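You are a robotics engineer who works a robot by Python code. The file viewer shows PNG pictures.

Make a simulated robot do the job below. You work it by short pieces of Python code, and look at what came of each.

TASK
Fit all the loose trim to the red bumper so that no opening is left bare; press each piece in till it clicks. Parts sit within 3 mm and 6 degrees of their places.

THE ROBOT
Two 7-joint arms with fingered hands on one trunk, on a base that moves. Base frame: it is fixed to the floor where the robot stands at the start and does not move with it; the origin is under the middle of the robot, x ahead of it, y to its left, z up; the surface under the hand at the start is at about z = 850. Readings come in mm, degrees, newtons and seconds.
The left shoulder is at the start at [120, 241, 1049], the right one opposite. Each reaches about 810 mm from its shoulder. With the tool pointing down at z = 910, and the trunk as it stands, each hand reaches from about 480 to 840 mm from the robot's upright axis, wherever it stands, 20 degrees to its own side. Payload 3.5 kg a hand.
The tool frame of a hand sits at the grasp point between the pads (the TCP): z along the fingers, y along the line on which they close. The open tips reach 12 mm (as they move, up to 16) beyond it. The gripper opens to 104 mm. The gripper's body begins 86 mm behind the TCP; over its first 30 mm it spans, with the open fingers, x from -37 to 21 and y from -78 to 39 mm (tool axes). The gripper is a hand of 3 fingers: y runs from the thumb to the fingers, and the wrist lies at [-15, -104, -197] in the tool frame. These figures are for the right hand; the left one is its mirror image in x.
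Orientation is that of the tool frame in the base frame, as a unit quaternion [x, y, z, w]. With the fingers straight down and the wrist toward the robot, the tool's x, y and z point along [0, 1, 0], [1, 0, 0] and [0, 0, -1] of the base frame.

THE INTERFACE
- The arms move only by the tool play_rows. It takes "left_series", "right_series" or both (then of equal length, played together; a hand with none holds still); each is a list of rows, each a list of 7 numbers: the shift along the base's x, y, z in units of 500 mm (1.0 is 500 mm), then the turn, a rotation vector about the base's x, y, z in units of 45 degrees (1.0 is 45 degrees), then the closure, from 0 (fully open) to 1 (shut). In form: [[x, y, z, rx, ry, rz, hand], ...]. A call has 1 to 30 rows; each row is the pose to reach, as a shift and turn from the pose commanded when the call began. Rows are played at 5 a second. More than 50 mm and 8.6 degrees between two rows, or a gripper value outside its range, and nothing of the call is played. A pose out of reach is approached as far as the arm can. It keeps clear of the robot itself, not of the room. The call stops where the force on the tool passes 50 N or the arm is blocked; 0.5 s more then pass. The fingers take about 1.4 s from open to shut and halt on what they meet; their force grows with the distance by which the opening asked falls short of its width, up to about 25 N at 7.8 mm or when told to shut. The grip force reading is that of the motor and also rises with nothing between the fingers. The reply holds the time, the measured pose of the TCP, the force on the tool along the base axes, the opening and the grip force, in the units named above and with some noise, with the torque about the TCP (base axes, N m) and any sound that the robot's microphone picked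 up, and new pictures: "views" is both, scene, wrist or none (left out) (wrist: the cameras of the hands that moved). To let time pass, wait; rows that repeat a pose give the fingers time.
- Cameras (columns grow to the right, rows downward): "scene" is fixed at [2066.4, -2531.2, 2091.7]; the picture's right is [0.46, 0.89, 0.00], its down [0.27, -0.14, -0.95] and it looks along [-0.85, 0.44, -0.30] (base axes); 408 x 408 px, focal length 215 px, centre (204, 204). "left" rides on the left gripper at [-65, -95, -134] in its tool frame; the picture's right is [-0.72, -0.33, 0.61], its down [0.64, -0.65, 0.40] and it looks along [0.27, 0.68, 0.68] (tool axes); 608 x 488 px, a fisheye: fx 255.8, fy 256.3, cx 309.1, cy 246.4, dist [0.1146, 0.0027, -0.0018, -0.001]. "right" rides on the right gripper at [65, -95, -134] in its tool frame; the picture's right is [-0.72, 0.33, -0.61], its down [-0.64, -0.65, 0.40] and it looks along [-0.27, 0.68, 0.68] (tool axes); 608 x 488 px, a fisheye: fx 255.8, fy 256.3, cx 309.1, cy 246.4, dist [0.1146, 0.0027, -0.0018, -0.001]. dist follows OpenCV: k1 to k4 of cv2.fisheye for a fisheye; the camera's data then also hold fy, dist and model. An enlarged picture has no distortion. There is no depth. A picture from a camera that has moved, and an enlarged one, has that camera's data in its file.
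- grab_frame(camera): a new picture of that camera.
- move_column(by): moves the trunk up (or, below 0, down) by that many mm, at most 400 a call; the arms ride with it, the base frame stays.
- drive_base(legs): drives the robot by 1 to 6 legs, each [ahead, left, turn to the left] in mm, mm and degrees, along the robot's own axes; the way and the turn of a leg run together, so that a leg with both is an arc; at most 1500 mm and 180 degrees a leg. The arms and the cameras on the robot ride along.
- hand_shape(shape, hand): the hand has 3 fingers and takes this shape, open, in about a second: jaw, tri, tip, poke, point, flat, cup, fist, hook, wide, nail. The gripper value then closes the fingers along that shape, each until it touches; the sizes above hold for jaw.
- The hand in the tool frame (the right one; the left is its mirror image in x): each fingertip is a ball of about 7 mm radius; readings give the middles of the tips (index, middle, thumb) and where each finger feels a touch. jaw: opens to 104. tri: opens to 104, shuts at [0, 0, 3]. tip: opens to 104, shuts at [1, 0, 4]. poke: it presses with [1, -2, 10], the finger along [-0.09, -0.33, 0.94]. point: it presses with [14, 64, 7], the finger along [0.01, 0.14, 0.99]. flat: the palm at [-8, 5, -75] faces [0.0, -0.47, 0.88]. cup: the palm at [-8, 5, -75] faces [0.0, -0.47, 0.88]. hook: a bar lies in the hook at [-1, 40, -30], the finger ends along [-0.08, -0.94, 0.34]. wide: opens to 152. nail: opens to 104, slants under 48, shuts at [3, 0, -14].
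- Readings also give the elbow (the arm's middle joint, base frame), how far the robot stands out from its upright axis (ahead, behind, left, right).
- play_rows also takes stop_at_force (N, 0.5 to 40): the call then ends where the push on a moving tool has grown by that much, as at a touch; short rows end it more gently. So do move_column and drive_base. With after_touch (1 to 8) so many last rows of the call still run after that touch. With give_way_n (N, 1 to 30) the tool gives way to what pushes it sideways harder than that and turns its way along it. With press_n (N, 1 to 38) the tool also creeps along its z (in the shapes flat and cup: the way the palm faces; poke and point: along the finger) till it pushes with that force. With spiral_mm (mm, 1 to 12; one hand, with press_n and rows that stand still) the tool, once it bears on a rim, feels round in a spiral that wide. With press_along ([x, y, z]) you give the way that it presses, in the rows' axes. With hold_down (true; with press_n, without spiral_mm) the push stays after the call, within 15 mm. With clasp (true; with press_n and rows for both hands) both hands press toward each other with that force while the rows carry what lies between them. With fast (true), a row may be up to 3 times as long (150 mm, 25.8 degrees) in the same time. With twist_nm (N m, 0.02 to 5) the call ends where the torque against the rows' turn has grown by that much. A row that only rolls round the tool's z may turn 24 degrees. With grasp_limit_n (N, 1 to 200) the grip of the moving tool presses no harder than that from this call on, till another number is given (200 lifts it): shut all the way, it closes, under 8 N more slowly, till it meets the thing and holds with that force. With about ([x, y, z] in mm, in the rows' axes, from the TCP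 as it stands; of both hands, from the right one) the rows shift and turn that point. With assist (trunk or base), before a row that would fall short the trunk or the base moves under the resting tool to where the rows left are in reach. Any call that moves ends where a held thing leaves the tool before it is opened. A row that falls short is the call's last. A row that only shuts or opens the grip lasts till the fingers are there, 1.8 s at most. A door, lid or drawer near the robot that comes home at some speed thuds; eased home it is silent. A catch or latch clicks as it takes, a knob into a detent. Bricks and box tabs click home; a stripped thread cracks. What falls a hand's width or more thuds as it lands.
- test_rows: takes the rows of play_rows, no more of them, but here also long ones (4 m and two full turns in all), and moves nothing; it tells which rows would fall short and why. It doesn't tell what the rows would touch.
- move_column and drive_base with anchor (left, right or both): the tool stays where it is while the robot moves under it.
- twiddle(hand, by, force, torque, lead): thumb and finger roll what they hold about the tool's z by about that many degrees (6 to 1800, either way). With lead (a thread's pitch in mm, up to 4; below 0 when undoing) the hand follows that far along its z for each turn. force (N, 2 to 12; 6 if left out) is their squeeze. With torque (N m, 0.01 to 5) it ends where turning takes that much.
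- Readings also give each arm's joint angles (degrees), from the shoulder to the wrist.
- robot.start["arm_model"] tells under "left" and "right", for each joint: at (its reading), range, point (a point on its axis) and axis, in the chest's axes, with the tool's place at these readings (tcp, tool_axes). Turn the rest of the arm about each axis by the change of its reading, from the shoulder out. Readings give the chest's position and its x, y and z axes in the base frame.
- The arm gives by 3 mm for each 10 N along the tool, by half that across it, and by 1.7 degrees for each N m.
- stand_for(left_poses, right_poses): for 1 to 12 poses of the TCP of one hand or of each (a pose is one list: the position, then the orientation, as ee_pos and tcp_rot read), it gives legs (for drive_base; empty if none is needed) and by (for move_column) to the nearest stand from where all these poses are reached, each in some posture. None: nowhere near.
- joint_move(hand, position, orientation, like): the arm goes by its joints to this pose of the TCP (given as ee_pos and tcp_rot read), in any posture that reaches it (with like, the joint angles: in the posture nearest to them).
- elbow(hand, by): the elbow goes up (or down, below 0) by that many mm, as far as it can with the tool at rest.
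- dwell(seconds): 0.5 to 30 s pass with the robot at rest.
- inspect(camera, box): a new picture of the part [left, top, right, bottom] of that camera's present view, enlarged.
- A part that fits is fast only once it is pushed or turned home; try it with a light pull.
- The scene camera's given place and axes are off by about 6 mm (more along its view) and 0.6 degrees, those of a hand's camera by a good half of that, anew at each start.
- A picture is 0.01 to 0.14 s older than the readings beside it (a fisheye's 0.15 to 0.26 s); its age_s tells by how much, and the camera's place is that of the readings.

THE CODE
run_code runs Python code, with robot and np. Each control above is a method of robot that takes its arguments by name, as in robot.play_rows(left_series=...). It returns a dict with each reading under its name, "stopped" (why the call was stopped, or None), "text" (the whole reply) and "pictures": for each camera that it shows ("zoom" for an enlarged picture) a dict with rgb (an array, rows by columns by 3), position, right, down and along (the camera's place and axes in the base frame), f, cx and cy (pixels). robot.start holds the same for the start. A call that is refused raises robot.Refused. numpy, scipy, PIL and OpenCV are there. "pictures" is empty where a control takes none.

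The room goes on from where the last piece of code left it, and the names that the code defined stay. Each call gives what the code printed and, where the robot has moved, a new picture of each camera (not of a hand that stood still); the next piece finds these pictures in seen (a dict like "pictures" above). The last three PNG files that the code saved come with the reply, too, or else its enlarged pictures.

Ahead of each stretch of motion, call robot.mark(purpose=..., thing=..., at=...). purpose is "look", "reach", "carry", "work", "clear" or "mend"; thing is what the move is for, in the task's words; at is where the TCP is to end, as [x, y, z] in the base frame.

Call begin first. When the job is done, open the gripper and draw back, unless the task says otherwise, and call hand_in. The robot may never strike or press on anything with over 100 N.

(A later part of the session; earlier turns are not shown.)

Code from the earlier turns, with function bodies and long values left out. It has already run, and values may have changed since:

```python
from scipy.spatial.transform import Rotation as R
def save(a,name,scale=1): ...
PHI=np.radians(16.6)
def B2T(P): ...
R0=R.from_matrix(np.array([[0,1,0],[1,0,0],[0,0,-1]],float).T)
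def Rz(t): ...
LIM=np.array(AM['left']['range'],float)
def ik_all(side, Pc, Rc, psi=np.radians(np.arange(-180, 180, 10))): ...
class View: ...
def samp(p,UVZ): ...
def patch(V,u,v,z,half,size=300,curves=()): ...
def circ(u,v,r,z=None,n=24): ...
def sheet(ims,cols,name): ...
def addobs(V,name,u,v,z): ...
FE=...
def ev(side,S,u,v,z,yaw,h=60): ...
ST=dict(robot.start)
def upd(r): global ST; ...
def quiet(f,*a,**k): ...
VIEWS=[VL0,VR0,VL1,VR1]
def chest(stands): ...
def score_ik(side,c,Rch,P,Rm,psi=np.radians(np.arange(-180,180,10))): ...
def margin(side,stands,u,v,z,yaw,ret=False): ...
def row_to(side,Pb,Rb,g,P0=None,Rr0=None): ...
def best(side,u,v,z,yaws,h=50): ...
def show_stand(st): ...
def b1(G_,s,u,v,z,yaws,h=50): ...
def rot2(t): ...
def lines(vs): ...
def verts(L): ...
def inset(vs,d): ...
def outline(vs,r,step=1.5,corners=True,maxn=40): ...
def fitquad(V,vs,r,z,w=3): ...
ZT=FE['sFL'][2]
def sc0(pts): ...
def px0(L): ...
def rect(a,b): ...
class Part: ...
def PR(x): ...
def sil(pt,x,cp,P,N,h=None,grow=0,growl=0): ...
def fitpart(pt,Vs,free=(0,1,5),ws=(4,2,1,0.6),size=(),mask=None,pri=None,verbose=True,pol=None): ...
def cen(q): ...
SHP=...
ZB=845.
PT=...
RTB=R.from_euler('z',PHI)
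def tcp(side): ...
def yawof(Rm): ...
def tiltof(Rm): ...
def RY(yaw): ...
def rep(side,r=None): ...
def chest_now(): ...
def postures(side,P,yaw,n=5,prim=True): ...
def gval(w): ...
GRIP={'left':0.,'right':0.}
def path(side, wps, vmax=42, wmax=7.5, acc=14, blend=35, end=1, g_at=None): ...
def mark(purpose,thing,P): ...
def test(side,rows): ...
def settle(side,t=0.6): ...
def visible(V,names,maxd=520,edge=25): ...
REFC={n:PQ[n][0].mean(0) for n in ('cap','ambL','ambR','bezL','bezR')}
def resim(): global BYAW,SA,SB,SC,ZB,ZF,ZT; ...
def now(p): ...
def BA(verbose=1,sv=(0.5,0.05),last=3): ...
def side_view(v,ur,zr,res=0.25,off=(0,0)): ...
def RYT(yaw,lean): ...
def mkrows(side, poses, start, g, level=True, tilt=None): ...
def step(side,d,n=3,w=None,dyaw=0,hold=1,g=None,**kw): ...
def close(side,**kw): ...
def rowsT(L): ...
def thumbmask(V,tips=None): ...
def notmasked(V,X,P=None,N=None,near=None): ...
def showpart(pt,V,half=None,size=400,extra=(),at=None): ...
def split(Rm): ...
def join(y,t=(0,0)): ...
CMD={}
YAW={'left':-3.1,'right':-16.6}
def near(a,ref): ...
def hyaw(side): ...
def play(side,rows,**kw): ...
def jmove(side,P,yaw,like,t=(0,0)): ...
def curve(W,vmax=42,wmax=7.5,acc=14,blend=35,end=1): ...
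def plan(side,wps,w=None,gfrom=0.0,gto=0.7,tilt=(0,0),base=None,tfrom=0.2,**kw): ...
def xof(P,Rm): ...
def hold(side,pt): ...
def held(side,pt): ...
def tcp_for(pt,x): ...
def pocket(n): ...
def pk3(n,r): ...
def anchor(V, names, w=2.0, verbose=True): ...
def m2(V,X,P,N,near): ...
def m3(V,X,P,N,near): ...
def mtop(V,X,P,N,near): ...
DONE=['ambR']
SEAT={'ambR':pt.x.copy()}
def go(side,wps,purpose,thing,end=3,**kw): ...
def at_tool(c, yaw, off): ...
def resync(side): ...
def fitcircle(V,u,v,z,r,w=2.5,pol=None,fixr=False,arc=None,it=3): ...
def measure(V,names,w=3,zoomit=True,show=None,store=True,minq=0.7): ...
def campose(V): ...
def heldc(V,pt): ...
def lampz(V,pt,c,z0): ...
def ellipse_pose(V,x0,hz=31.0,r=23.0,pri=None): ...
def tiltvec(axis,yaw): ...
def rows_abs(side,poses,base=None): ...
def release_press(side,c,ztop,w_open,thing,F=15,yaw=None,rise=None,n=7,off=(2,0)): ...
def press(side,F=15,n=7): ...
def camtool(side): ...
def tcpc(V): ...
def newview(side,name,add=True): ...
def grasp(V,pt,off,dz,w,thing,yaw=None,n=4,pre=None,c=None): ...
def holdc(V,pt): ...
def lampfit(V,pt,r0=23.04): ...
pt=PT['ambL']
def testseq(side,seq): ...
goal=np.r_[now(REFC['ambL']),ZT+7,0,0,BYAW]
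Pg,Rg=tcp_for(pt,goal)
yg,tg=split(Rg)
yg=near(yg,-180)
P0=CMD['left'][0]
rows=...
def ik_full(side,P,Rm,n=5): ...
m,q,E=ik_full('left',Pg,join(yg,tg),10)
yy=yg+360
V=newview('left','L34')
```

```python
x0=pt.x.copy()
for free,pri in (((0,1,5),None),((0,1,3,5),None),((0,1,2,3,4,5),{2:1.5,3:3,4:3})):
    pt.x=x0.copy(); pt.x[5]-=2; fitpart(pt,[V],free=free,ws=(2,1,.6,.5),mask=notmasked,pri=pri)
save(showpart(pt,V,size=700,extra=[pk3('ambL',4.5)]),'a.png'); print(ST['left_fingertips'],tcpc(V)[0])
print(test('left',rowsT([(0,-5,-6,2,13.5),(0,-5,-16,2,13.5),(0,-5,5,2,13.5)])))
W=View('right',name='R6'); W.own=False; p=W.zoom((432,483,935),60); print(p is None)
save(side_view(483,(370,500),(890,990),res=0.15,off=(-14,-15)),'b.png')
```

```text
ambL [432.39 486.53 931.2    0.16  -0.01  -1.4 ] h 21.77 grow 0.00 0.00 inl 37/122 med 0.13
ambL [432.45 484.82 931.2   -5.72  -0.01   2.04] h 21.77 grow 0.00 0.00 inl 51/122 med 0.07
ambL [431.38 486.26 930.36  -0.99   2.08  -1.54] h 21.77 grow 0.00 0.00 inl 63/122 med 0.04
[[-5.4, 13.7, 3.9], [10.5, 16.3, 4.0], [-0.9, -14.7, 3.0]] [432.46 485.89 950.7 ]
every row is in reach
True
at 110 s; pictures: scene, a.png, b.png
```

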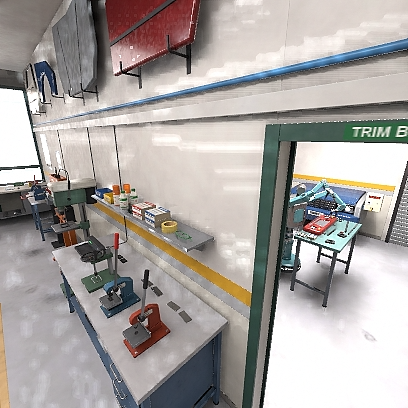

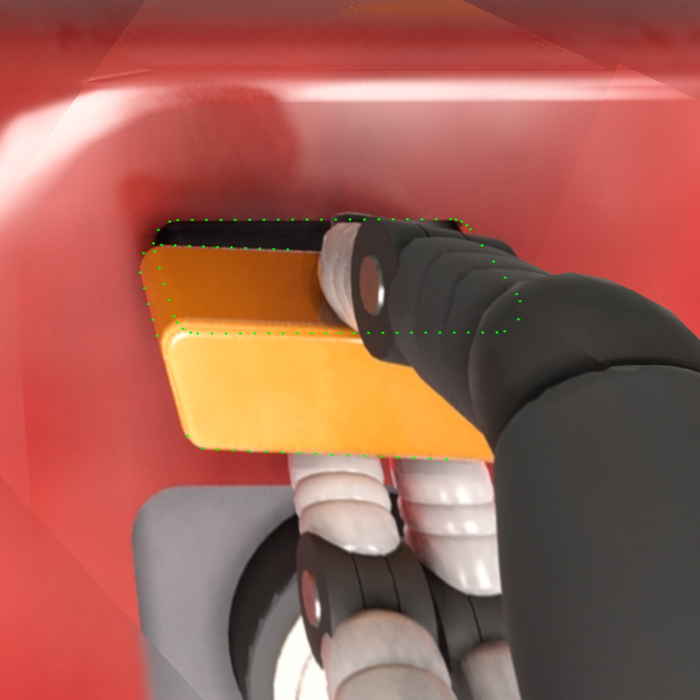

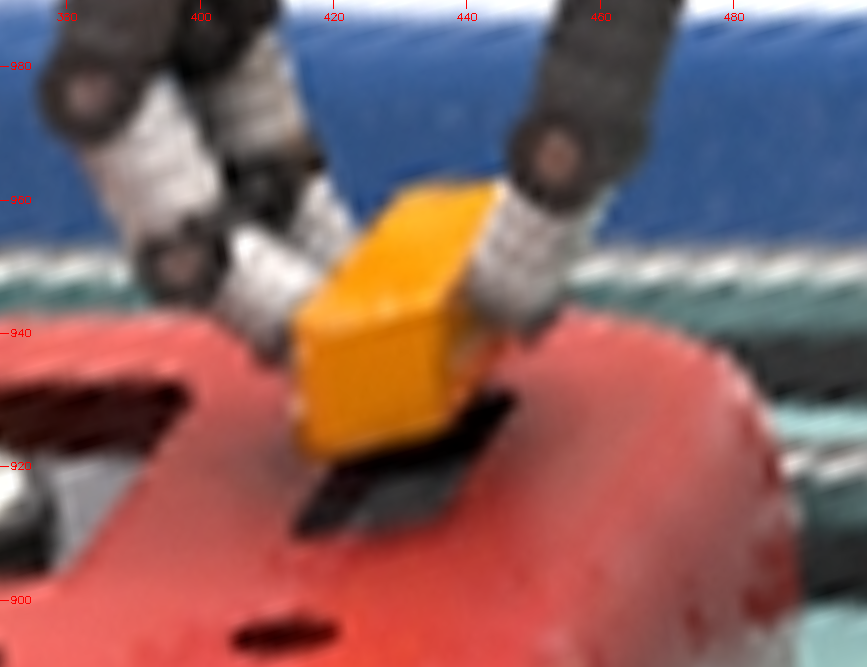

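```python
def delta_rows(V,pt,goal,fr=(0.5,1),hold=3,dz=None,keep_tilt=False):
    g=np.array(goal,float)
    if keep_tilt: g[3:5]=pt.x[3:5]
    Pv,Rv=tcpc(V); Rd=R.from_matrix(PR(g)@PR(pt.x).T); d=g[:3]+Rd.apply(Pv-pt.x[:3])-Pv; rv=np.degrees(Rd.as_rotvec()); print('   delta',d,rv)
    mk=lambda a,b:[float(c) for c in np.r_[RTB.apply(a)/500,RTB.apply(b)/45,GRIP[V.cam]]]
    rows=[mk(d*k,rv*k) for k in fr]
    for z in (dz or []): rows.append(mk(d+[0,0,-z],rv))
    return rows+[rows[-1]]*hold
holdc(V,pt); goal=np.r_[now(REFC['ambL']),ZT+2,0,0,BYAW]; mark('carry','amber reflector',goal[:3]+[0,0,20])
play('left',delta_rows(V,pt,goal,hold=4))
def relook(name,anchors,pt,mm=50,free=(0,1,2,3,4,5),pri={2:1,3:1.5,4:1.5},ws=(1.5,1,.6,.5),mask=notmasked,pol=None,side='left'):
    V=newview(side,name,add=False); anchor(V,anchors); x=heldc(V,pt).copy(); print('pred',x); V.zoom((x[0],x[1],x[2]+pt.h/2),mm)
    if free: fitpart(pt,[V],free=free,ws=ws,mask=mask,pri={k:v for k,v in pri.items() if k in free},pol=pol)
    return V
V=relook('L35',['sFL'],pt); print(goal); save(showpart(pt,V,size=700,extra=[pk3('ambL',4.5)]),'a.png')
```

```text
in hand [-0.23  1.19 20.34] yaw 177.96
   delta [-0.06 -5.15 -6.29] [ 1.03 -2.07  1.75]
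t 111.2 left tcp [430.65 479.55 943.  ] yaw -177.64 tilt [ 1.28 -2.2 ] F [-0.44 -0.08 -0.5 ] M [0.03 0.   0.01] w 16.4 gf 9.1 q [-31. 131. -24.  83. 146. -77. 172.]
    left_mean force: [-0.01, -0.03, -0.01] | left_touch: [[-5.7, 10.2, 3.8], [11.6, 9.3, 3.8], [-0.1, -10.6, 3.2]] | left joints allow a turn about the tool's z of: [360.0, -10.0]
    err [-0.24 -1.12 -0.11]
anchor ['sFL'] dv [ 0.19 -0.59  0.25  0.02  0.01  0.  ] max res 0.1
pred [431.57 480.33 924.4   -0.29   0.09   0.23]
ambL [431.67 480.42 924.39  -0.2    0.03   0.28] h 21.77 grow 0.00 0.00 inl 63/122 med 0.04
[432.04 481.45 924.05   0.     0.     0.22]
at 111 s; pictures: scene, left, a.png
```

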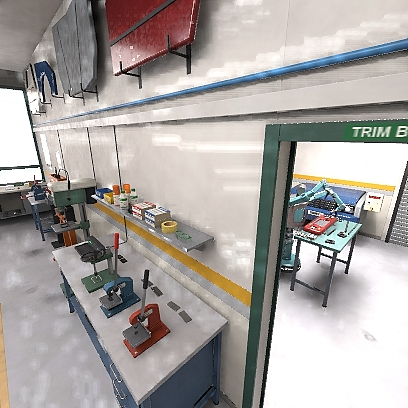

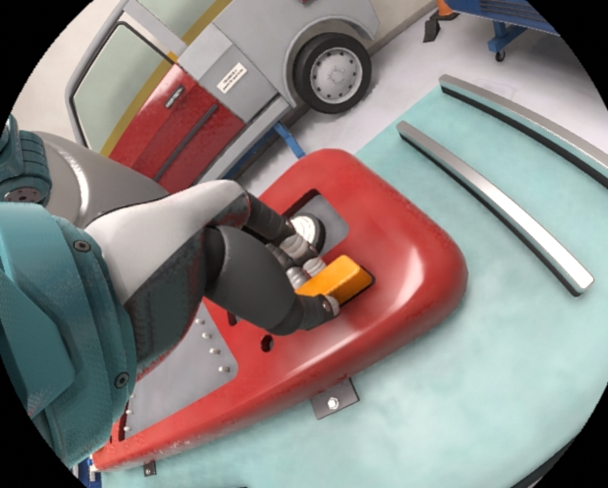

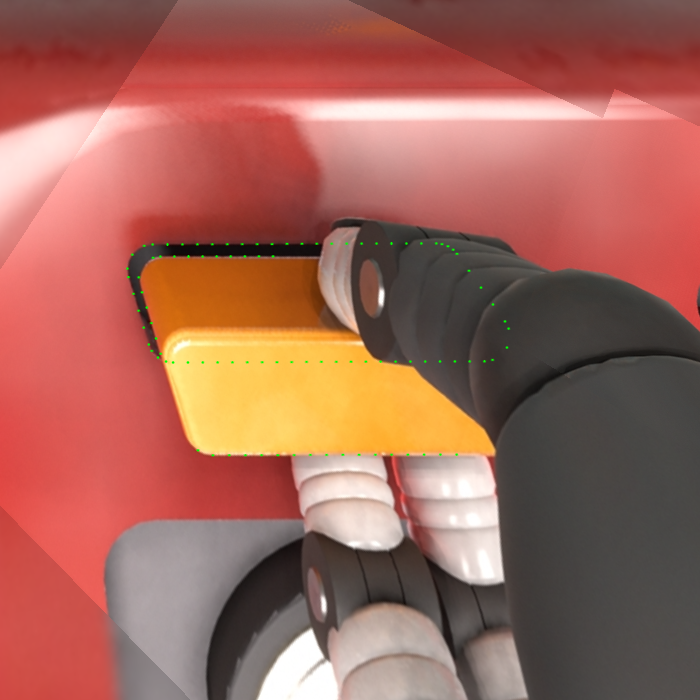

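```python
holdc(V,pt); mark('carry','amber reflector',goal[:3]+[0,0,11])
r=play('left',delta_rows(V,pt,np.r_[goal[:2],pt.x[2]-0.5,goal[3:]],fr=(1,),dz=(2,4.5,7,9),hold=3),stop_at_force=3)
V=relook('L36',['sFL'],pt,free=(0,1,3,5),mask=mtop,pri={0:1,1:1,3:3,5:1}); save(showpart(pt,V,size=700,extra=[pk3('ambL',4.5)]),'a.png')
```

```text
in hand [-0.32  0.99 20.24] yaw 178.00
   delta [ 0.35  0.96 -0.5 ] [ 0.2  -0.03 -0.07]
t 112.8 left tcp [430.14 478.87 938.5 ] yaw -177.70 tilt [ 1.4  -2.54] F [-0.6  0.8  0.5] M [-0.05  0.01 -0.01] w 17.3 gf 11.3 q [-31. 130. -23.  83. 145. -76. 173.]
    left_touch: [[-5.7, 10.5, 3.4], [10.9, 9.5, 3.6], [-0.8, -10.3, 2.6]] | left joints allow a turn about the tool's z of: [360.0, -10.0] | stopped in row 6 (left hand): the force on the tool changed by as much as was asked; the commanded pose now lies on the row's line, as far along as the tool got
    err [-1.11 -2.77  4.9 ]
anchor ['sFL'] dv [ 0.55 -0.39  0.25  0.01  0.01 -0.  ] max res 0.1
pred [431.49 481.38 918.07   0.12  -0.28   0.34]
ambL [431.21 481.22 918.07  -1.55  -0.28   0.16] h 21.77 grow 0.00 0.00 inl 40/122 med 0.05
at 113 s; pictures: scene, left, a.png
```

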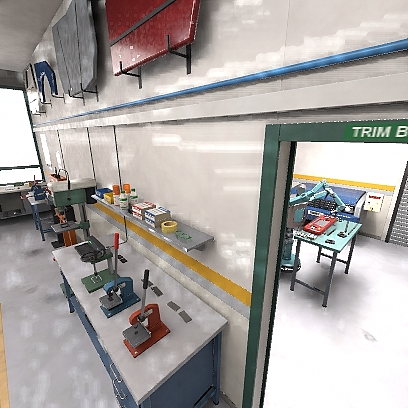

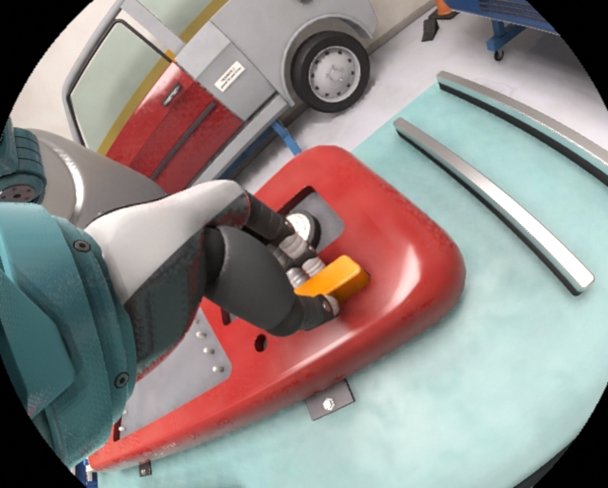

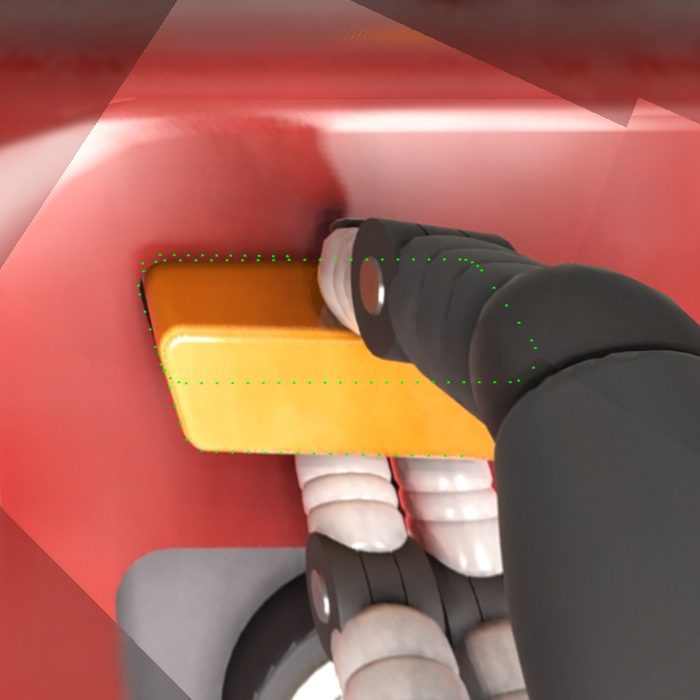

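```python
save(side_view(460,(400,470),(900,960),res=0.1,off=(-14,-15)),'b.png')
for free,pri in (((0,1,2,3,5),{0:.5,1:.7,5:.7}),((0,1,2,3,4,5),{0:.5,1:.7,4:2,5:.7})):
    heldc(V,pt); pt.x[[0,1,5]]=goal[[0,1,5]]; fitpart(pt,[V],free=free,ws=(1.5,1,.5),mask=mtop,pri=pri)
```

```text
ambL [432.05 481.37 919.29  -1.86  -0.28   0.23] h 21.77 grow 0.00 0.00 inl 42/122 med 0.05
ambL [432.05 481.37 919.34  -1.89  -0.17   0.23] h 21.77 grow 0.00 0.00 inl 42/122 med 0.05
at 113 s; pictures: b.png
```

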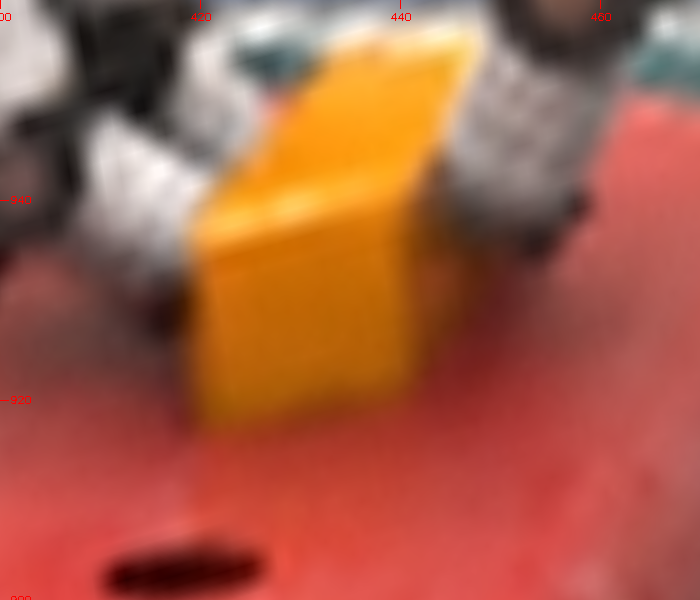

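```python
mark('work','amber reflector',goal[:3]+[0,0,10])
r=play('left',rowsT([(0.2,0.4,-z,0,13.5) for z in (1.5,3,4.5,5,5,5)]),stop_at_force=7)
V=newview('left','L37',add=False); anchor(V,['sFL']); print(heldc(V,pt)); V.zoom((*goal[:2],930),50); pt.x[[0,1,5]]=goal[[0,1,5]]
fitpart(pt,[V],free=(0,1,2,3,5),ws=(2.5,1.5,1,.5),mask=mtop,pri={0:.5,1:.7,5:.7}); save(np.hstack([showpart(pt,V,size=600,extra=[pk3('ambL',4.5)]),side_view(460,(400,470),(900,960),res=0.1,off=(-14,-15))]),'a.png')
```

```text
t 114.2 left tcp [430.36 478.91 935.1 ] yaw -177.80 tilt [ 1.43 -2.22] F [-1.57  0.68  4.2 ] M [-0.05  0.08 -0.02] w 17.2 gf 11.1 q [-32. 130. -23.  83. 145. -76. 173.]
    left_mean force: [-1.53, -0.38, 4.63] | left_touch: [[-6.2, 10.1, 4.2], [12.9, 11.8, 8.8], [-0.6, -10.4, 1.9]] | left joints allow a turn about the tool's z of: [360.0, -10.0]
    err [ 0.02 -0.36  1.6 ]
anchor ['sFL'] dv [-0.03  0.18 -0.08 -0.01 -0.   -0.  ] max res 0.0
[431.32 481.13 914.51   0.15   0.01   0.34]
ambL [432.07 481.24 916.14  -1.73   0.01   0.13] h 21.77 grow 0.00 0.00 inl 40/122 med 0.05
at 114 s; pictures: scene, left, a.png
```

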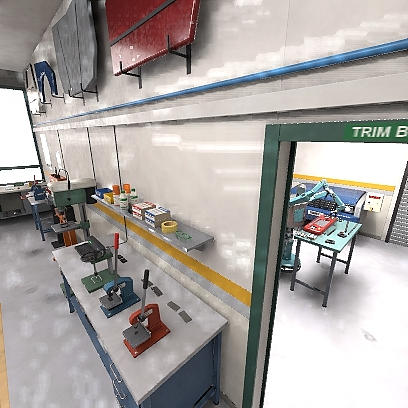

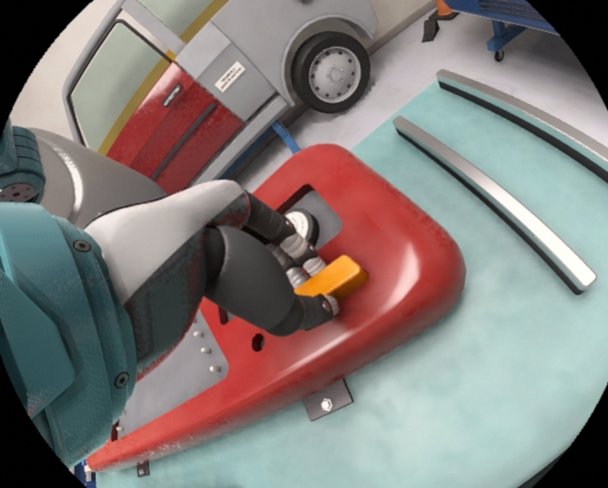

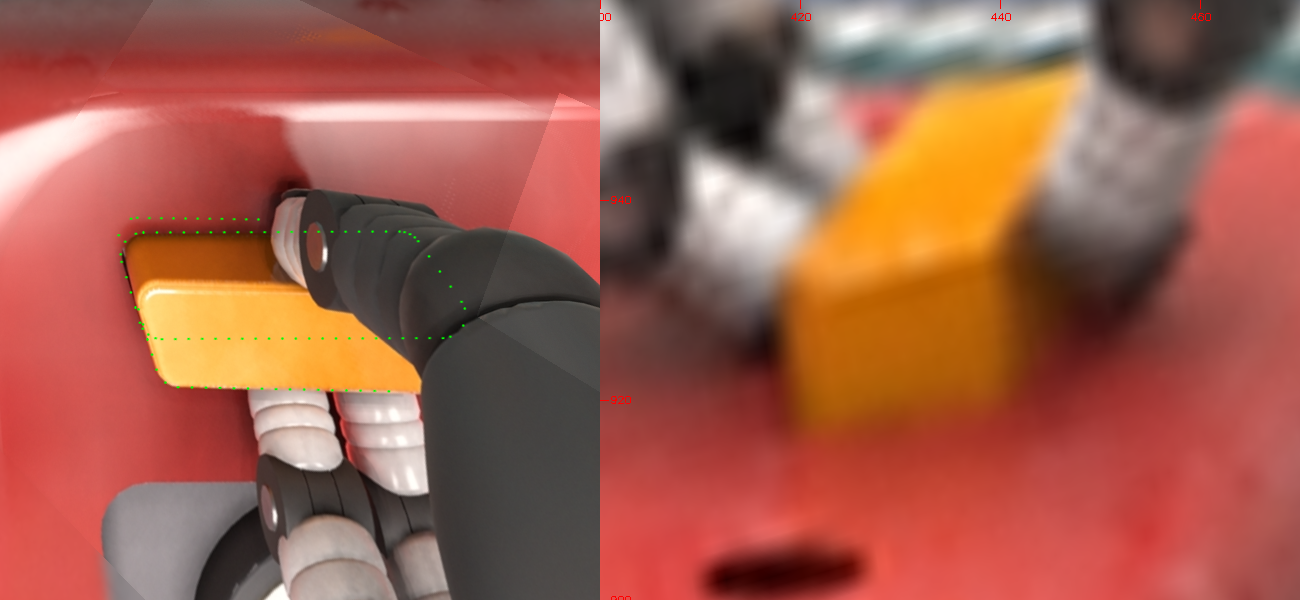

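```python
r=release_press('left',goal[:2]+[0,-2],938,27,'amber reflector',n=8)
V=newview('left','L38',add=False); anchor(V,['sFL']); V.zoom((*goal[:2],925),50); pt.x=np.r_[goal[:2],ZF,0,0,BYAW]
fitpart(pt,[V],free=(2,3),ws=(2.5,1.5,.5),mask=mtop); print(ZF); save(showpart(pt,V,size=600),'a.png')
```

```text
t 118.3 left tcp [431.37 482.68 951.1 ] yaw -177.80 tilt [0.25 0.05] F [ 0.15  0.16 -0.1 ] M [0.   0.01 0.03] w 0.0 gf 22.4 q [-32. 130. -22.  79. 146. -81. 170.]
    left joints allow a turn about the tool's z of: [340.0, -10.0]
    err [-0.58  1.23 -1.4 ]
t 120.2 left tcp [429.9  483.33 943.1 ] yaw -177.73 tilt [0.5 0.1] F [-2.33 -0.45 14.7 ] M [0.07 0.07 0.01] w 0.0 gf 24.7 q [-34. 130. -21.  79. 146. -81. 171.]
    left_mean force: [-0.76, -0.2, 10.05] | left joints allow a turn about the tool's z of: [360.0, -10.0] | heard: snap
    err [-2.06  1.88 -9.4 ]
anchor ['sFL'] dv [ 0.27 -0.15  0.11  0.    0.01 -0.  ] max res 0.1
ambL [432.04 481.45 910.37  -0.75   0.     0.22] h 21.77 grow 0.00 0.00 inl 13/122 med 0.04
910.0471209322
at 120 s; pictures: scene, left, a.png
```

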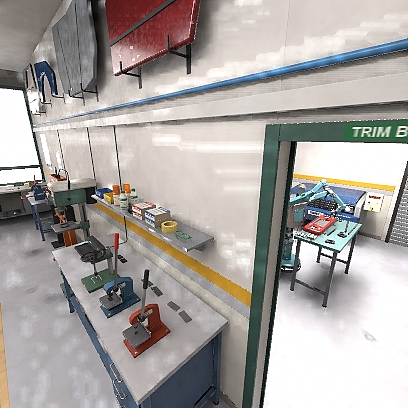

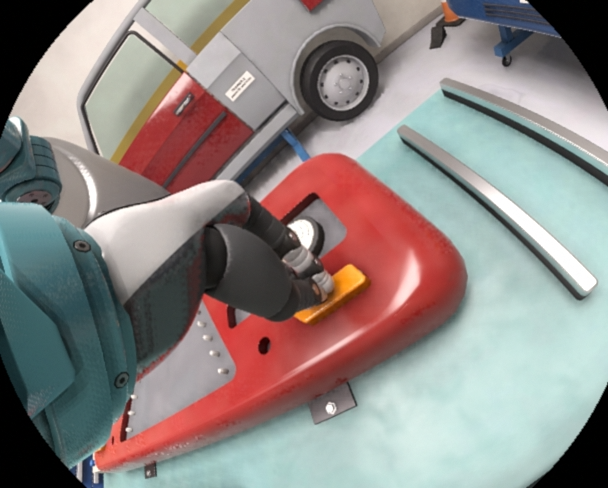

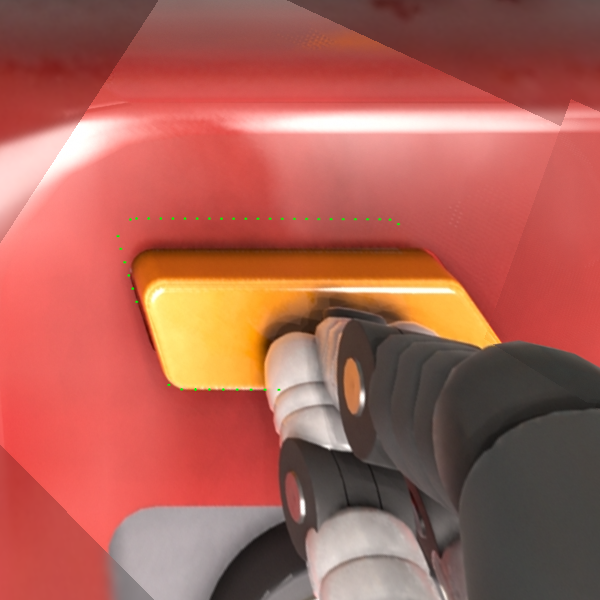

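```python
DONE.append('ambL'); SEAT['ambL']=pt.x.copy()
for n,ref,y in (('bezL',(670.89,78.16),-112.61),('bezR',(623.46,-230.38),105.34),('cap',(644.73,175.78),-28.03)):
    PT[n].x=np.r_[now(ref),ZB,0,0,y+BYAW-0.055]; print(n,PT[n].x,now(REFC[n]))
print(FE['hB1'],FE['hB2'],ST['robot x, y, heading'],ST['chest position'])
def fam(side,stands,u,v,z,yaw):
    c,Rch=chest(stands); m,q=score_ik(side,c,Rch,np.array([u,v,z],float),Rz(np.radians(yaw))@R0.as_matrix())
    good=((q[...,1]<90)&(q[...,2]<50))|((q[...,1]>=90)&(q[...,2]<-40)&(q[...,0]>0))
    m=np.where(good,m,-99); i=m.argmax(1); return m.max(1),q[np.arange(len(i)),i]
G1=np.array([[ub,vb,h,150] for ub in (-15,0,15,30,45) for vb in range(-75,101,25) for h in (-45,-40,-35,-30,-25,-20)],float)
L1=[('bezLp',(667,80,868,-112.5)),('bezL',(354,467,935,0)),('bezRp',(620,-227,868,-74.6)),('bezR',(356,-73,935,-180)),('capp',(641,177,868,-28)),('cap',(378,381,935,0)),('cap180',(378,381,935,-180))]
A1=np.array([np.minimum(fam('left',G1,*a)[0],fam('left',G1,a[0],a[1],a[2]+40,a[3])[0]) for n,a in L1]); s=A1[:4].min(0)
print([n for n,a in L1])
for i in np.argsort(-s)[:10]: print(G1[i],A1[:,i].round())
i=np.argmin(np.abs(G1-[0,0,-40,150]).sum(1)); print(G1[i],A1[:,i].round())
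for n,a in L1: print(n,fam('left',G1[i:i+1],*a))
```

```text
bezL [ 666.86   80.31  850.21    0.      0.   -112.45] [354.09 467.04]
bezR [ 620.62 -226.19  850.21    0.      0.    105.5 ] [356.2  -73.16]
cap [640.61 177.17 850.21   0.     0.   -27.87] [378.41 381.19]
[668.7383082070164, 79.4952518917719, 871.5123026856653, 24.5] [622.7078488112012, -225.89259237727265, 871.5133956595607, 24.5] [0.2, -0.0, 0.1] [46.2, -0.8, 1203.3]
['bezLp', 'bezL', 'bezRp', 'bezR', 'capp', 'cap', 'cap180']
[ 15. -50. -35. 150.] [25. 19. 45. 20. 35.  5.  6.]
[ 30. -50. -35. 150.] [33. 18. 45. 17. 32.  4.  8.]
[ 15. -75. -35. 150.] [23. 18. 45. 16. 37.  7.  4.]
[ 30. -75. -30. 150.] [24. 16. 44. 18. 36.  3.  5.]
[  0.   0. -40. 150.] [25. 16. 45. 25. 33.  2. 11.]
[ 45. -75. -30. 150.] [33. 16. 44. 16. 32.  6.  5.]
[ 30. -25. -35. 150.] [35. 15. 44. 21. 30.  1. 10.]
[-15. -25. -40. 150.] [15. 18. 45. 24. 38.  5.  9.]
[  0. -50. -35. 150.] [16. 15. 45. 23. 39.  6.  6.]
[  0. -75. -35. 150.] [14. 17. 45. 19. 41.  7.  5.]
[  0.   0. -40. 150.] [25. 16. 45. 25. 33.  2. 11.]
bezLp (array([25.28]), array([[ 43.99,  60.84, -28.01,  58.65, 101.13, -86.81, -89.27]]))
bezL (array([16.]), array([[   6.43,  124.46, -129.51,  117.64,  -86.4 ,  -67.27, -156.  ]]))
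bezRp (array([45.38]), array([[ 86.99,  41.26, -99.22,  73.52,  88.05, -35.35,  -1.96]]))
bezR (array([26.39]), array([[ 80.7 ,  53.38, -83.29, 117.61, 114.34, -80.59, -79.76]]))
capp (array([36.11]), array([[  88.07,  102.67, -109.26,  107.89,   59.22,  -28.89,   35.95]]))
cap (array([1.92]), array([[   9.45,  135.36, -117.82,  135.85,  -77.08,  -53.  , -170.08]]))
cap180 (array([11.85]), array([[  72.93,  129.44,  -96.59,  114.4 ,  107.93,  -94.98, -160.15]]))
at 120 s; pictures: none, as the robot has not moved
```

```python
G3=np.array([[ub,vb,h,c] for ub in (-120,-100,-80,-60,-40) for vb in (250,275,300,325,350,375,400) for h in (-35,-28,-22,-16,-10,-5,0) for c in (0,30,60,100,150)],float)
def fm(side,G_,u,v,z,yaws,h=45): return np.max([np.minimum(fam(side,G_,u,v,z,y)[0],fam(side,G_,u,v,z+h,y)[0]) for y in yaws],0)
T3={'bezL':('left',354,467,932,[0]),'capP':('left',641,177,868,[-28]),'cap':('left',378,381,932,[0]),'capPr':('right',641,177,868,[62,-28]),'capr':('right',378,381,932,[90,0]),
'A':('right',543,105,868,[-2]),'Apl':('right',426,197,935,[0]),'B':('left',716,293,868,[0]),'C':('left',713,570,868,[0]),'D':('left',393,630,868,[-90]),'E':('left',393,725,868,[-90]),
'p1':('left',329,197,935,[0]),'p4':('left',402,197,935,[0]),'stP':('left',630,474,868,[9.5]),'st':('left',281,197,935,[0]),
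'holder':('right',302,-283,880,[-30,0,30,-60]),'holder2':('right',442,-300,898,[-30,0,30,-60]),'sFL':('right',432,405,935,[60,90,30]),'sNL':('right',324,363,935,[60,90]),'sNR':('right',326,31,935,[0,30,60]),'c0':('right',280,397,945,[60,90,110]),'c2':('right',281,130,945,[0,30,60]),'c3':('right',282,-3,945,[0,30,60,-30])}
A3={n:fm(t[0],G3,*t[1:]) for n,t in T3.items()}
def top(keys,k=5):
    s=np.min([A3[n] for n in keys],0)
    for i in np.argsort(-s)[:k]: print(G3[i],' '.join('%s:%d'%(n,A3[n][i]) for n in T3))
    print()
core=['A','Apl','B','C','D','E','p1','p4','stP','st']
top(core); top(core+['bezL']); top([n for n in T3 if n not in('capP','cap','bezL')]); top(['bezL'],3)
```

```text
[-80. 400. -28.  30.] bezL:-17 capP:24 cap:-2 capPr:-40 capr:11 A:22 Apl:35 B:17 C:30 D:21 E:23 p1:23 p4:27 stP:27 st:20 holder:30 holder2:-11 sFL:6 sNL:25 sNR:35 c0:22 c2:28 c3:37
[-80. 375. -28.  30.] bezL:-19 capP:31 cap:-5 capPr:-42 capr:7 A:23 Apl:31 B:24 C:30 D:24 E:23 p1:23 p4:27 stP:29 st:17 holder:31 holder2:-2 sFL:2 sNL:21 sNR:39 c0:17 c2:27 c3:36
[-80. 375. -28.  60.] bezL:-19 capP:25 cap:-4 capPr:-48 capr:7 A:17 Apl:31 B:17 C:33 D:25 E:25 p1:25 p4:27 stP:31 st:18 holder:35 holder2:-7 sFL:2 sNL:21 sNR:42 c0:18 c2:28 c3:39
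[-60. 375. -28. 100.] bezL:-19 capP:24 cap:-4 capPr:-45 capr:9 A:18 Apl:33 B:17 C:38 D:23 E:25 p1:26 p4:28 stP:35 st:17 holder:39 holder2:-6 sFL:4 sNL:23 sNR:45 c0:19 c2:27 c3:41
[-60. 400. -28.  60.] bezL:-19 capP:26 cap:-3 capPr:-34 capr:14 A:28 Apl:37 B:21 C:33 D:18 E:21 p1:23 p4:29 stP:31 st:16 holder:34 holder2:-6 sFL:9 sNL:27 sNR:38 c0:22 c2:25 c3:39

[-120.  250.  -16.    0.] bezL:-5 capP:20 cap:0 capPr:-48 capr:-3 A:24 Apl:24 B:2 C:4 D:21 E:11 p1:14 p4:24 stP:25 st:9 holder:26 holder2:33 sFL:-11 sNL:11 sNR:31 c0:6 c2:21 c3:23
[-120.  250.  -16.   30.] bezL:-5 capP:16 cap:0 capPr:-52 capr:-3 A:23 Apl:24 B:-2 C:0 D:27 E:12 p1:14 p4:25 stP:29 st:8 holder:28 holder2:36 sFL:-11 sNL:11 sNR:33 c0:6 c2:22 c3:24
[-100.  250.  -10.    0.] bezL:-5 capP:15 cap:0 capPr:-20 capr:11 A:34 Apl:33 B:-1 C:6 D:11 E:8 p1:17 p4:25 stP:30 st:12 holder:22 holder2:30 sFL:4 sNL:20 sNR:20 c0:14 c2:11 c3:14
[-100.  275.  -10.    0.] bezL:-6 capP:9 cap:2 capPr:-15 capr:16 A:32 Apl:33 B:-5 C:8 D:10 E:11 p1:22 p4:29 stP:29 st:13 holder:23 holder2:29 sFL:10 sNL:24 sNR:22 c0:19 c2:10 c3:16
[-60. 250.   0.   0.] bezL:-6 capP:9 cap:2 capPr:28 capr:29 A:31 Apl:20 B:-5 C:8 D:19 E:16 p1:13 p4:26 stP:33 st:2 holder:27 holder2:16 sFL:23 sNL:34 sNR:4 c0:26 c2:-6 c3:0

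[-40. 400. -16.   0.] bezL:-12 capP:14 cap:4 capPr:19 capr:34 A:30 Apl:20 B:11 C:29 D:14 E:26 p1:12 p4:17 stP:31 st:7 holder:23 holder2:30 sFL:29 sNL:29 sNR:27 c0:32 c2:8 c3:16
[-40. 400. -16.  30.] bezL:-12 capP:9 cap:4 capPr:15 capr:34 A:33 Apl:21 B:7 C:34 D:16 E:28 p1:12 p4:18 stP:33 st:7 holder:23 holder2:31 sFL:29 sNL:30 sNR:28 c0:32 c2:8 c3:25
[-40. 375. -16.   0.] bezL:-15 capP:23 cap:0 capPr:17 capr:30 A:34 Apl:21 B:19 C:25 D:17 E:25 p1:15 p4:22 stP:28 st:6 holder:16 holder2:31 sFL:25 sNL:31 sNR:24 c0:29 c2:6 c3:21
[-60. 375. -16.   0.] bezL:-12 capP:14 cap:2 capPr:5 capr:28 A:35 Apl:26 B:8 C:27 D:21 E:25 p1:17 p4:22 stP:28 st:11 holder:23 holder2:30 sFL:23 sNL:35 sNR:28 c0:31 c2:10 c3:23
[-40. 375. -16.  60.] bezL:-15 capP:13 cap:0 capPr:7 capr:30 A:35 Apl:24 B:7 C:36 D:20 E:34 p1:15 p4:20 stP:34 st:4 holder:29 holder2:36 sFL:24 sNL:33 sNR:26 c0:29 c2:7 c3:23

[-120.  400.    0.  150.] bezL:24 capP:-99 cap:32 capPr:-22 capr:48 A:36 Apl:33 B:-99 C:-61 D:39 E:35 p1:-1 p4:-5 stP:-24 st:-1 holder:48 holder2:-3 sFL:44 sNL:40 sNR:41 c0:42 c2:19 c3:37
[-120.  375.    0.  150.] bezL:22 capP:-91 cap:36 capPr:-23 capr:44 A:38 Apl:33 B:-99 C:-60 D:39 E:29 p1:4 p4:1 stP:-21 st:3 holder:46 holder2:6 sFL:39 sNL:42 sNR:38 c0:44 c2:17 c3:33
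[-120.  400.    0.  100.] bezL:20 capP:-86 cap:32 capPr:-6 capr:45 A:39 Apl:28 B:-94 C:-45 D:37 E:36 p1:0 p4:-3 stP:-9 st:-1 holder:47 holder2:8 sFL:46 sNL:36 sNR:37 c0:37 c2:15 c3:34
at 120 s; pictures: none, as the robot has not moved
```

```python
P0=CMD['left'][0]
go('left',[(P0[0],P0[1],1010,YAW['left'])],'clear','amber reflector',w=96,gfrom=0.3,gto=1.0,end=0)
def drive(legs,**kw):
    r=upd(robot.drive_base(legs=legs,**kw))
    for s in ('left','right'): resync(s); YAW[s]=hyaw(s)
    print(ST['robot x, y, heading'],r['stopped']); rep('left',r); rep('right'); return r
mark('reach','fog lamp bezel',(586,272,1010)); drive([[0,0,-23]])
def stand_now(): 
    x,y,h=ST['robot x, y, heading']; p=B2T(np.array([x,y,0.])); return np.array([p[0],p[1],h-np.degrees(PHI),(ST['chest position'][2]-1055.8)/0.982])
print(stand_now())
for P,y in [((620,-226,985),-74.6),((354,467,935),0)]:
    m,q,E=ik_full('left',P,RY(y),10); print(P)
    for a_,b_,e_ in zip(m,q,E):
        if a_>10: print('  ',round(a_),b_.round(),e_.round())
```

```text
t 121.6 left tcp [ 431.55  483.98 1008.4 ] yaw -177.80 tilt [-0.66 -0.08] F [-1.86 -0.28  0.4 ] M [ 0.01 -0.    0.03] w 39.6 gf 0.0 q [-22. 133. -26.  80. 146. -88. 169.]
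    left joints allow a turn about the tool's z of: [360.0, -10.0]
    err [ 1.31  0.59 -1.6 ]
[2.8, 0.3, -23.6] None
t 123.4 left tcp [ 587.8   272.32 1009.7 ] yaw 158.94 tilt [-0.61  0.21] F [ 0.72  0.31 -0.3 ] M [-0.01 -0.03  0.01] w 93.6 gf 0.0 q [-23. 133. -26.  80. 146. -88. 169.]
t 123.4 right tcp [ 410.76 -302.98 1356.9 ] yaw -40.01 tilt [0.11 0.03] F [ 0.35 -0.21  0.5 ] M [-0.03  0.02 -0.02] w 103.6 gf 0.0 q [ 126.  -11.  -47.   48.   52. -115.   48.]
[  2.77  -0.51 -40.2  150.  ]
(620, -226, 985)
   10 [  62.  -13.   29.   80.   -3. -103.  -51.] [ 368.  -63. 1049.]
   12 [  59.   -7.   20.   80.    6. -103.  -44.] [ 381.  -42. 1037.]
   13 [  58.   -1.   12.   80.   15. -102.  -38.] [ 396.  -18. 1029.]
   16 [ 57.   5.   5.  80.  24. -99. -31.] [ 412.    6. 1027.]
   19 [ 57.  11.  -3.  80.  32. -96. -25.] [ 428.   29. 1029.]
   23 [ 58.  17. -11.  80.  40. -92. -20.] [ 443.   52. 1036.]
   27 [ 59.  23. -20.  80.  47. -88. -15.] [ 458.   74. 1048.]
   32 [ 62.  29. -29.  80.  54. -83. -11.] [ 471.   93. 1065.]
   38 [ 66.  34. -39.  80.  61. -77.  -7.] [ 483.  110. 1085.]
   44 [ 72.  38. -50.  80.  68. -71.  -4.] [ 493.  123. 1108.]
   50 [ 78.  42. -62.  80.  74. -65.  -2.] [ 500.  133. 1134.]
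   57 [ 86.  44. -75.  80.  81. -58.  -0.] [ 505.  139. 1162.]
   58 [ 95.  45. -89.  80.  88. -52.   1.] [ 507.  140. 1190.]
   44 [ 103.   44. -103.   80.   96.  -45.    0.] [ 507.  138. 1219.]
   30 [ 111.   42. -117.   80.  104.  -38.   -1.] [ 504.  131. 1246.]
   18 [ 118.   39. -129.   80.  115.  -32.   -5.] [ 498.  120. 1272.]
   16 [  57.   11.   -3.   80. -148.   96.  155.] [ 428.   29. 1029.]
   12 [  58.   17.  -11.   80. -140.   92.  160.] [ 443.   52. 1036.]
(354, 467, 935)
   12 [ 158.   65.   64.  118.  -77.  -85. -153.] [ 418.  333. 1299.]
   21 [ 139.   68.   76.  118.  -73.  -93. -151.] [ 438.  324. 1265.]
   13 [ 117.   69.   91.  118.  -68. -102. -148.] [ 452.  315. 1228.]
   15 [ -30.    6.  111.  118.   69. -100.  -33.] [ 98. 310. 972.]
   24 [-38.   4. 106. 118.  74. -91. -30.] [ 67. 319. 997.]
   20 [-46.   2. 101. 118.  79. -83. -28.] [  41.  329. 1026.]
   12 [-54.   1.  95. 118.  83. -74. -26.] [  21.  338. 1060.]
   12 [  25.  135. -133.  118.  -96.  -50. -156.] [ 289.  368. 1385.]
   15 [  16.  130. -132.  118.  -91.  -58. -156.] [ 326.  360. 1372.]
   16 [   6.  124. -129.  118.  -86.  -67. -156.] [ 361.  352. 1353.]
   17 [  -6.  120. -124.  118.  -82.  -76. -155.] [ 392.  343. 1328.]
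   19 [ -22.  115. -116.  118.  -77.  -85. -153.] [ 418.  333. 1299.]
   21 [ -41.  112. -104.  118.  -73.  -93. -151.] [ 438.  324. 1265.]
   12 [158.  65.  64. 118. 103.  85.  27.] [ 418.  333. 1299.]
   22 [139.  68.  76. 118. 107.  93.  29.] [ 438.  324. 1265.]
   13 [117.  69.  91. 118. 112. 102.  32.] [ 452.  315. 1228.]
   15 [ -30.    6.  111.  118. -111.  100.  147.] [ 98. 310. 972.]
   22 [ -38.    4.  106.  118. -106.   91.  150.] [ 67. 319. 997.]
   20 [ -46.    2.  101.  118. -101.   83.  152.] [  41.  329. 1026.]
   12 [-54.   1.  95. 118. -97.  74. 154.] [  21.  338. 1060.]
   12 [  25.  135. -133.  118.   84.   50.   24.] [ 289.  368. 1385.]
   15 [  16.  130. -132.  118.   89.   58.   24.] [ 326.  360. 1372.]
   18 [   6.  124. -129.  118.   94.   67.   24.] [ 361.  352. 1353.]
   23 [  -6.  120. -124.  118.   98.   76.   25.] [ 392.  343. 1328.]
   26 [ -22.  115. -116.  118.  103.   85.   27.] [ 418.  333. 1299.]
   22 [ -41.  112. -104.  118.  107.   93.   29.] [ 438.  324. 1265.]
at 123 s; pictures: scene, right, left
```

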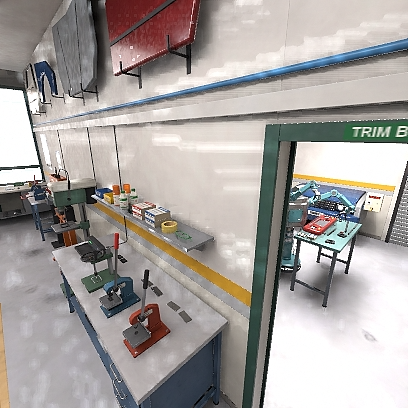

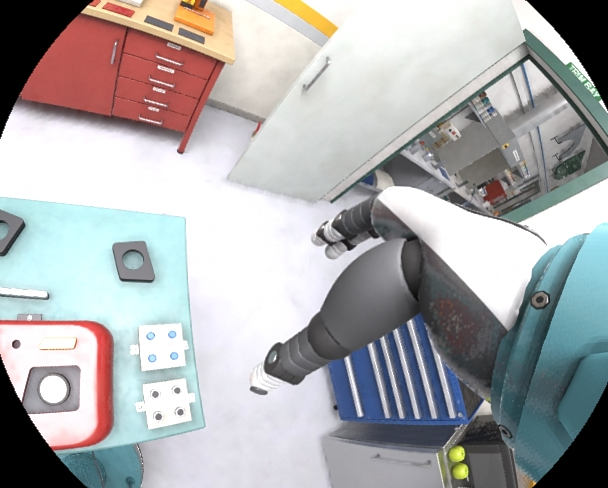

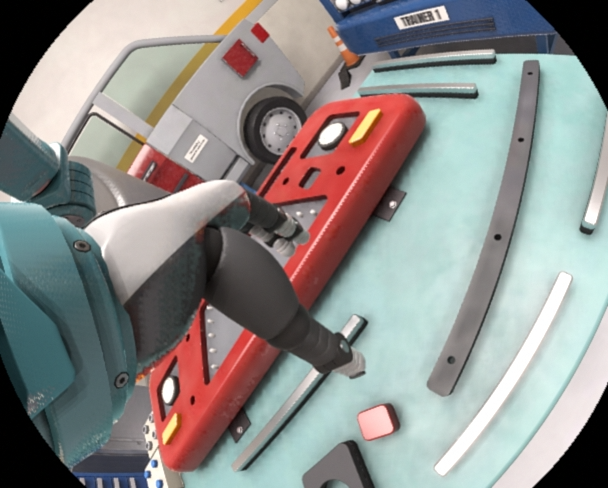

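```python
settle('left',0.6)
V=newview('left','L39',add=False); print(visible(V,FE,edge=5,maxd=600)); measure(V,['sFL','sNL','c0','st0','st1','st2','st3','hB1'],w=4,show='a.png')
W=newview('right','R7',add=False); print(visible(W,FE,edge=5,maxd=700)); measure(W,['sFR','hB2','se0','se1','se2','se3','c3'],w=4,show='b.png')
```

```text
t 124.0 left tcp [ 588.8  271.5 1009. ] yaw 158.94 tilt [-0.56  0.11] F [-0.03 -1.14  0.5 ] M [0.05 0.02 0.02] w 93.6 gf 0.0 q [-23. 133. -26.  80. 146. -88. 169.]
    left_mean force: [0.29, -0.15, -0.36]
['sFL', 'sNL', 'sFR', 'sNR', 'c0', 'c1', 'c2', 'c3', 'lL', 'lR', 'st3', 'st0', 'st1', 'st2']
L39 sFL [432.7  405.78   7.8    0.05   1.  ] d [0.37 0.36]
L39 sNL [325.1  363.49   7.78   0.04   1.  ] d [0.63 0.52]
L39 c0 [280.31 396.81   3.85   9.     0.  ] d [0. 0.]
L39 st0 [596.29 671.5    3.84   0.03   1.  ] d [-0.14  0.12]
L39 st1 [618.43 540.44   3.87   0.     1.  ] d [-0.19  0.24]
L39 st2 [640.67 408.43   3.9    0.     1.  ] d [-0.29  0.39]
L39 st3 [662.79 277.35   3.92   0.01   1.  ] d [-0.38  0.59]
['sFR', 'lR', 'hB2', 'lens1', 'lens2', 'se0', 'se1', 'se2', 'se3']
R7 sFR [434.   -10.82   7.76   0.05   0.99] d [0.08 0.03]
R7 hB2 [ 621.96 -225.91   24.81    0.08    0.88] d [-0.74 -0.02]
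R7 se0 [ 324.33 -260.05    6.97    0.      1.  ] d [-0.36  0.54]
R7 se1 [ 324.94 -305.94    6.96    0.      1.  ] d [-0.39  0.7 ]
R7 se2 [ 278.39 -260.1     6.97    0.      1.  ] d [-0.26  0.57]
R7 se3 [ 278.94 -305.78    6.96    0.      1.  ] d [-0.32  0.67]
R7 c3 [281.92  -3.16   3.8    0.01   1.  ] d [0.15 0.24]
at 124 s; pictures: scene, a.png, b.png
```

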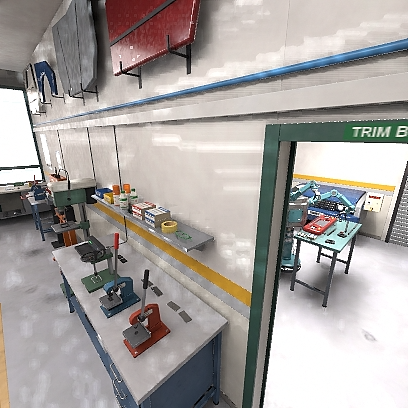

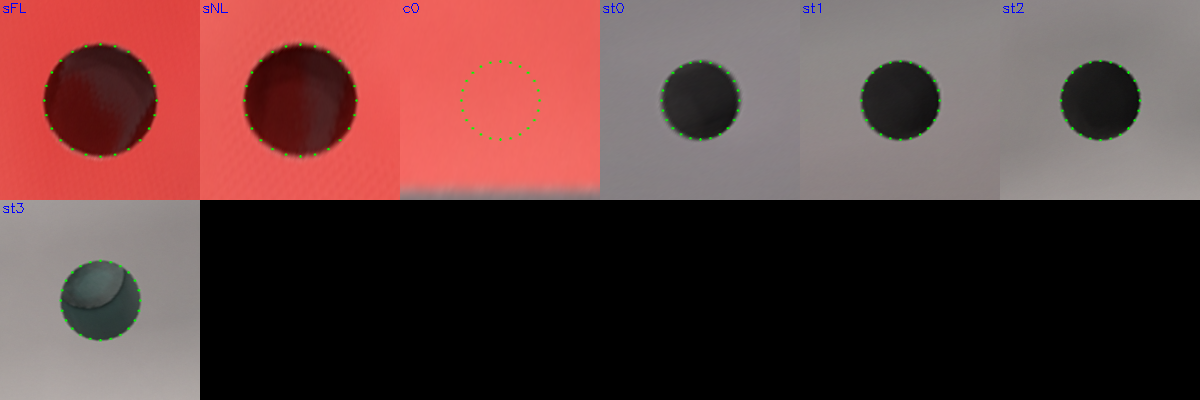

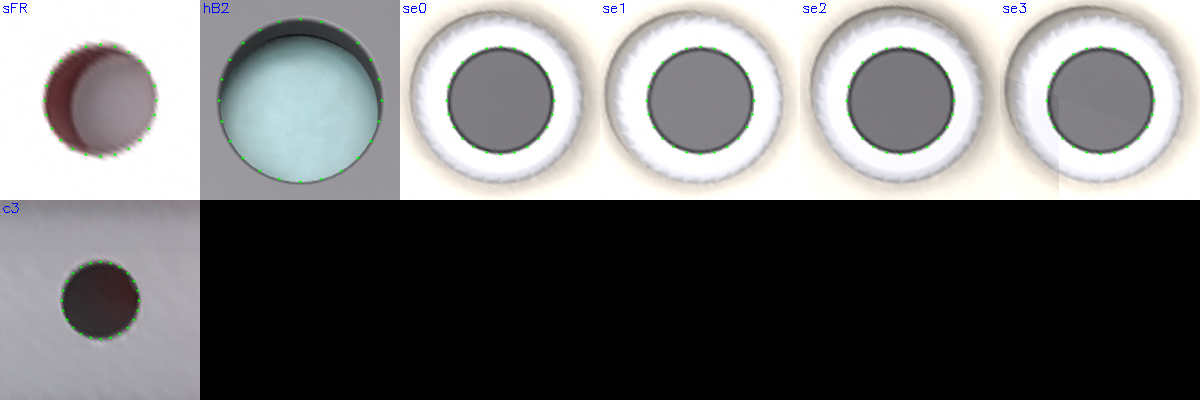

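```python
VIEWS+=[V,W]; VL39,VR7=V,W; BA()
for n,ref,y in (('bezL',(670.89,78.16),-112.61),('bezR',(623.46,-230.38),105.34),('cap',(644.73,175.78),-28.03)): PT[n].x=np.r_[now(ref),ZB,0,0,y+BYAW-0.055]
YAW['left']=-201; pt=PT['bezR']; a=pt.x[:2]; b=now(REFC['bezR']); resync('left')
print(testseq('left',[(605,20,1000,-138),(*a,960,-74.6),(*a,868,-74.6)]))
print(testseq('left',[(605,20,1000,-138),(*a,960,-74.6),(*a,868,-74.6),(*a,975,-80),(*b,975,-180),(*b,930,-180)]))
print(SHP['bezR'],np.array(FE['lR'][:2])-b,rot2(-pt.x[5])@(np.array(FE['hB2'][:2])-a),rot2(-PT['bezL'].x[5])@(np.array(FE['hB1'][:2])-PT['bezL'].x[:2]),np.array(FE['lL'][:2])-now(REFC['bezL']))
```

```text
cal [-0.98  4.76 -3.18  0.12  0.14 -0.09] [ 0.56 -0.46  1.13 -0.04 -0.24 -0.36] sd [1.01 0.68 1.11 1.12 0.95 1.21]
  L34 [-0.11 -0.25  0.09  0.01 -0.    0.  ] n 1 rms 0.01 []
  L39 [-0.28  0.14 -0.41 -0.01 -0.01 -0.01] n 6 rms 0.01 []
  R7 [ 0.28 -0.13 -0.2   0.05 -0.01 -0.03] n 7 rms 0.06 []
scale 0.9928 ZT 922.06 ZB 850.23 yaw 0.22
left hand would fall short: row 1, 2, 3 (row 1: joint 5, 7 at its end (1 is at the shoulder); short by 207.0 mm and 52.0 degrees; another posture of the arm reaches the last pose; with assist the robot looks for a place from which the rows are in reach)
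left hand would fall short: row 1, 2, 3, 4, 5, 6 (row 1: joint 5, 7 at its end (1 is at the shoulder); short by 207.0 mm and 52.0 degrees; another posture of the arm reaches the last pose; with assist the robot looks for a place from which the rows are in reach)
[[ 39.75  36.53]
 [ 39.75 -53.01]
 [-39.75 -44.66]
 [-39.75  61.14]] [-0.07 -2.04] [-0.19 -2.06] [0.01 2.01] [-0.03  2.03]
at 124 s; pictures: scene
```

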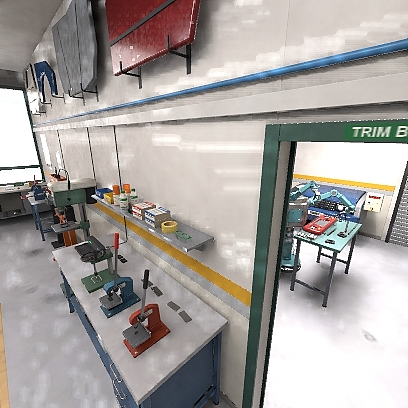

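```python
mark('reach','fog lamp bezel',(*a,1005))
m,q,E=ik_full('left',(*a,1005),RY(-74.5),5); i=np.argmin(np.abs(q-[84,44,-70,80,80,-60,0]).sum(1)); print(q[i],m[i])
jmove('left',(*a,1005),-74.5,q[i])
print(testseq('left',[(*a,900,-74.6),(*a,868,-74.6),(*a,975,-80),(*b,975,-180),(*b,930,-180)]))
```

```text
[ 85.    43.52 -69.47  80.2   79.23 -63.04  -0.43] 51.96436908283032
t 127.8 left tcp [ 619.67 -224.91 1004.6 ] yaw -74.69 tilt [-0.12 -0.11] F [ 0.7 -0.1 -0.4] M [ 0.   -0.02 -0.02] w 93.6 gf 0.0 q [ 83.  43. -65.  81.  77. -65.  -1.]
every row is in reach
at 128 s; pictures: scene, left
```

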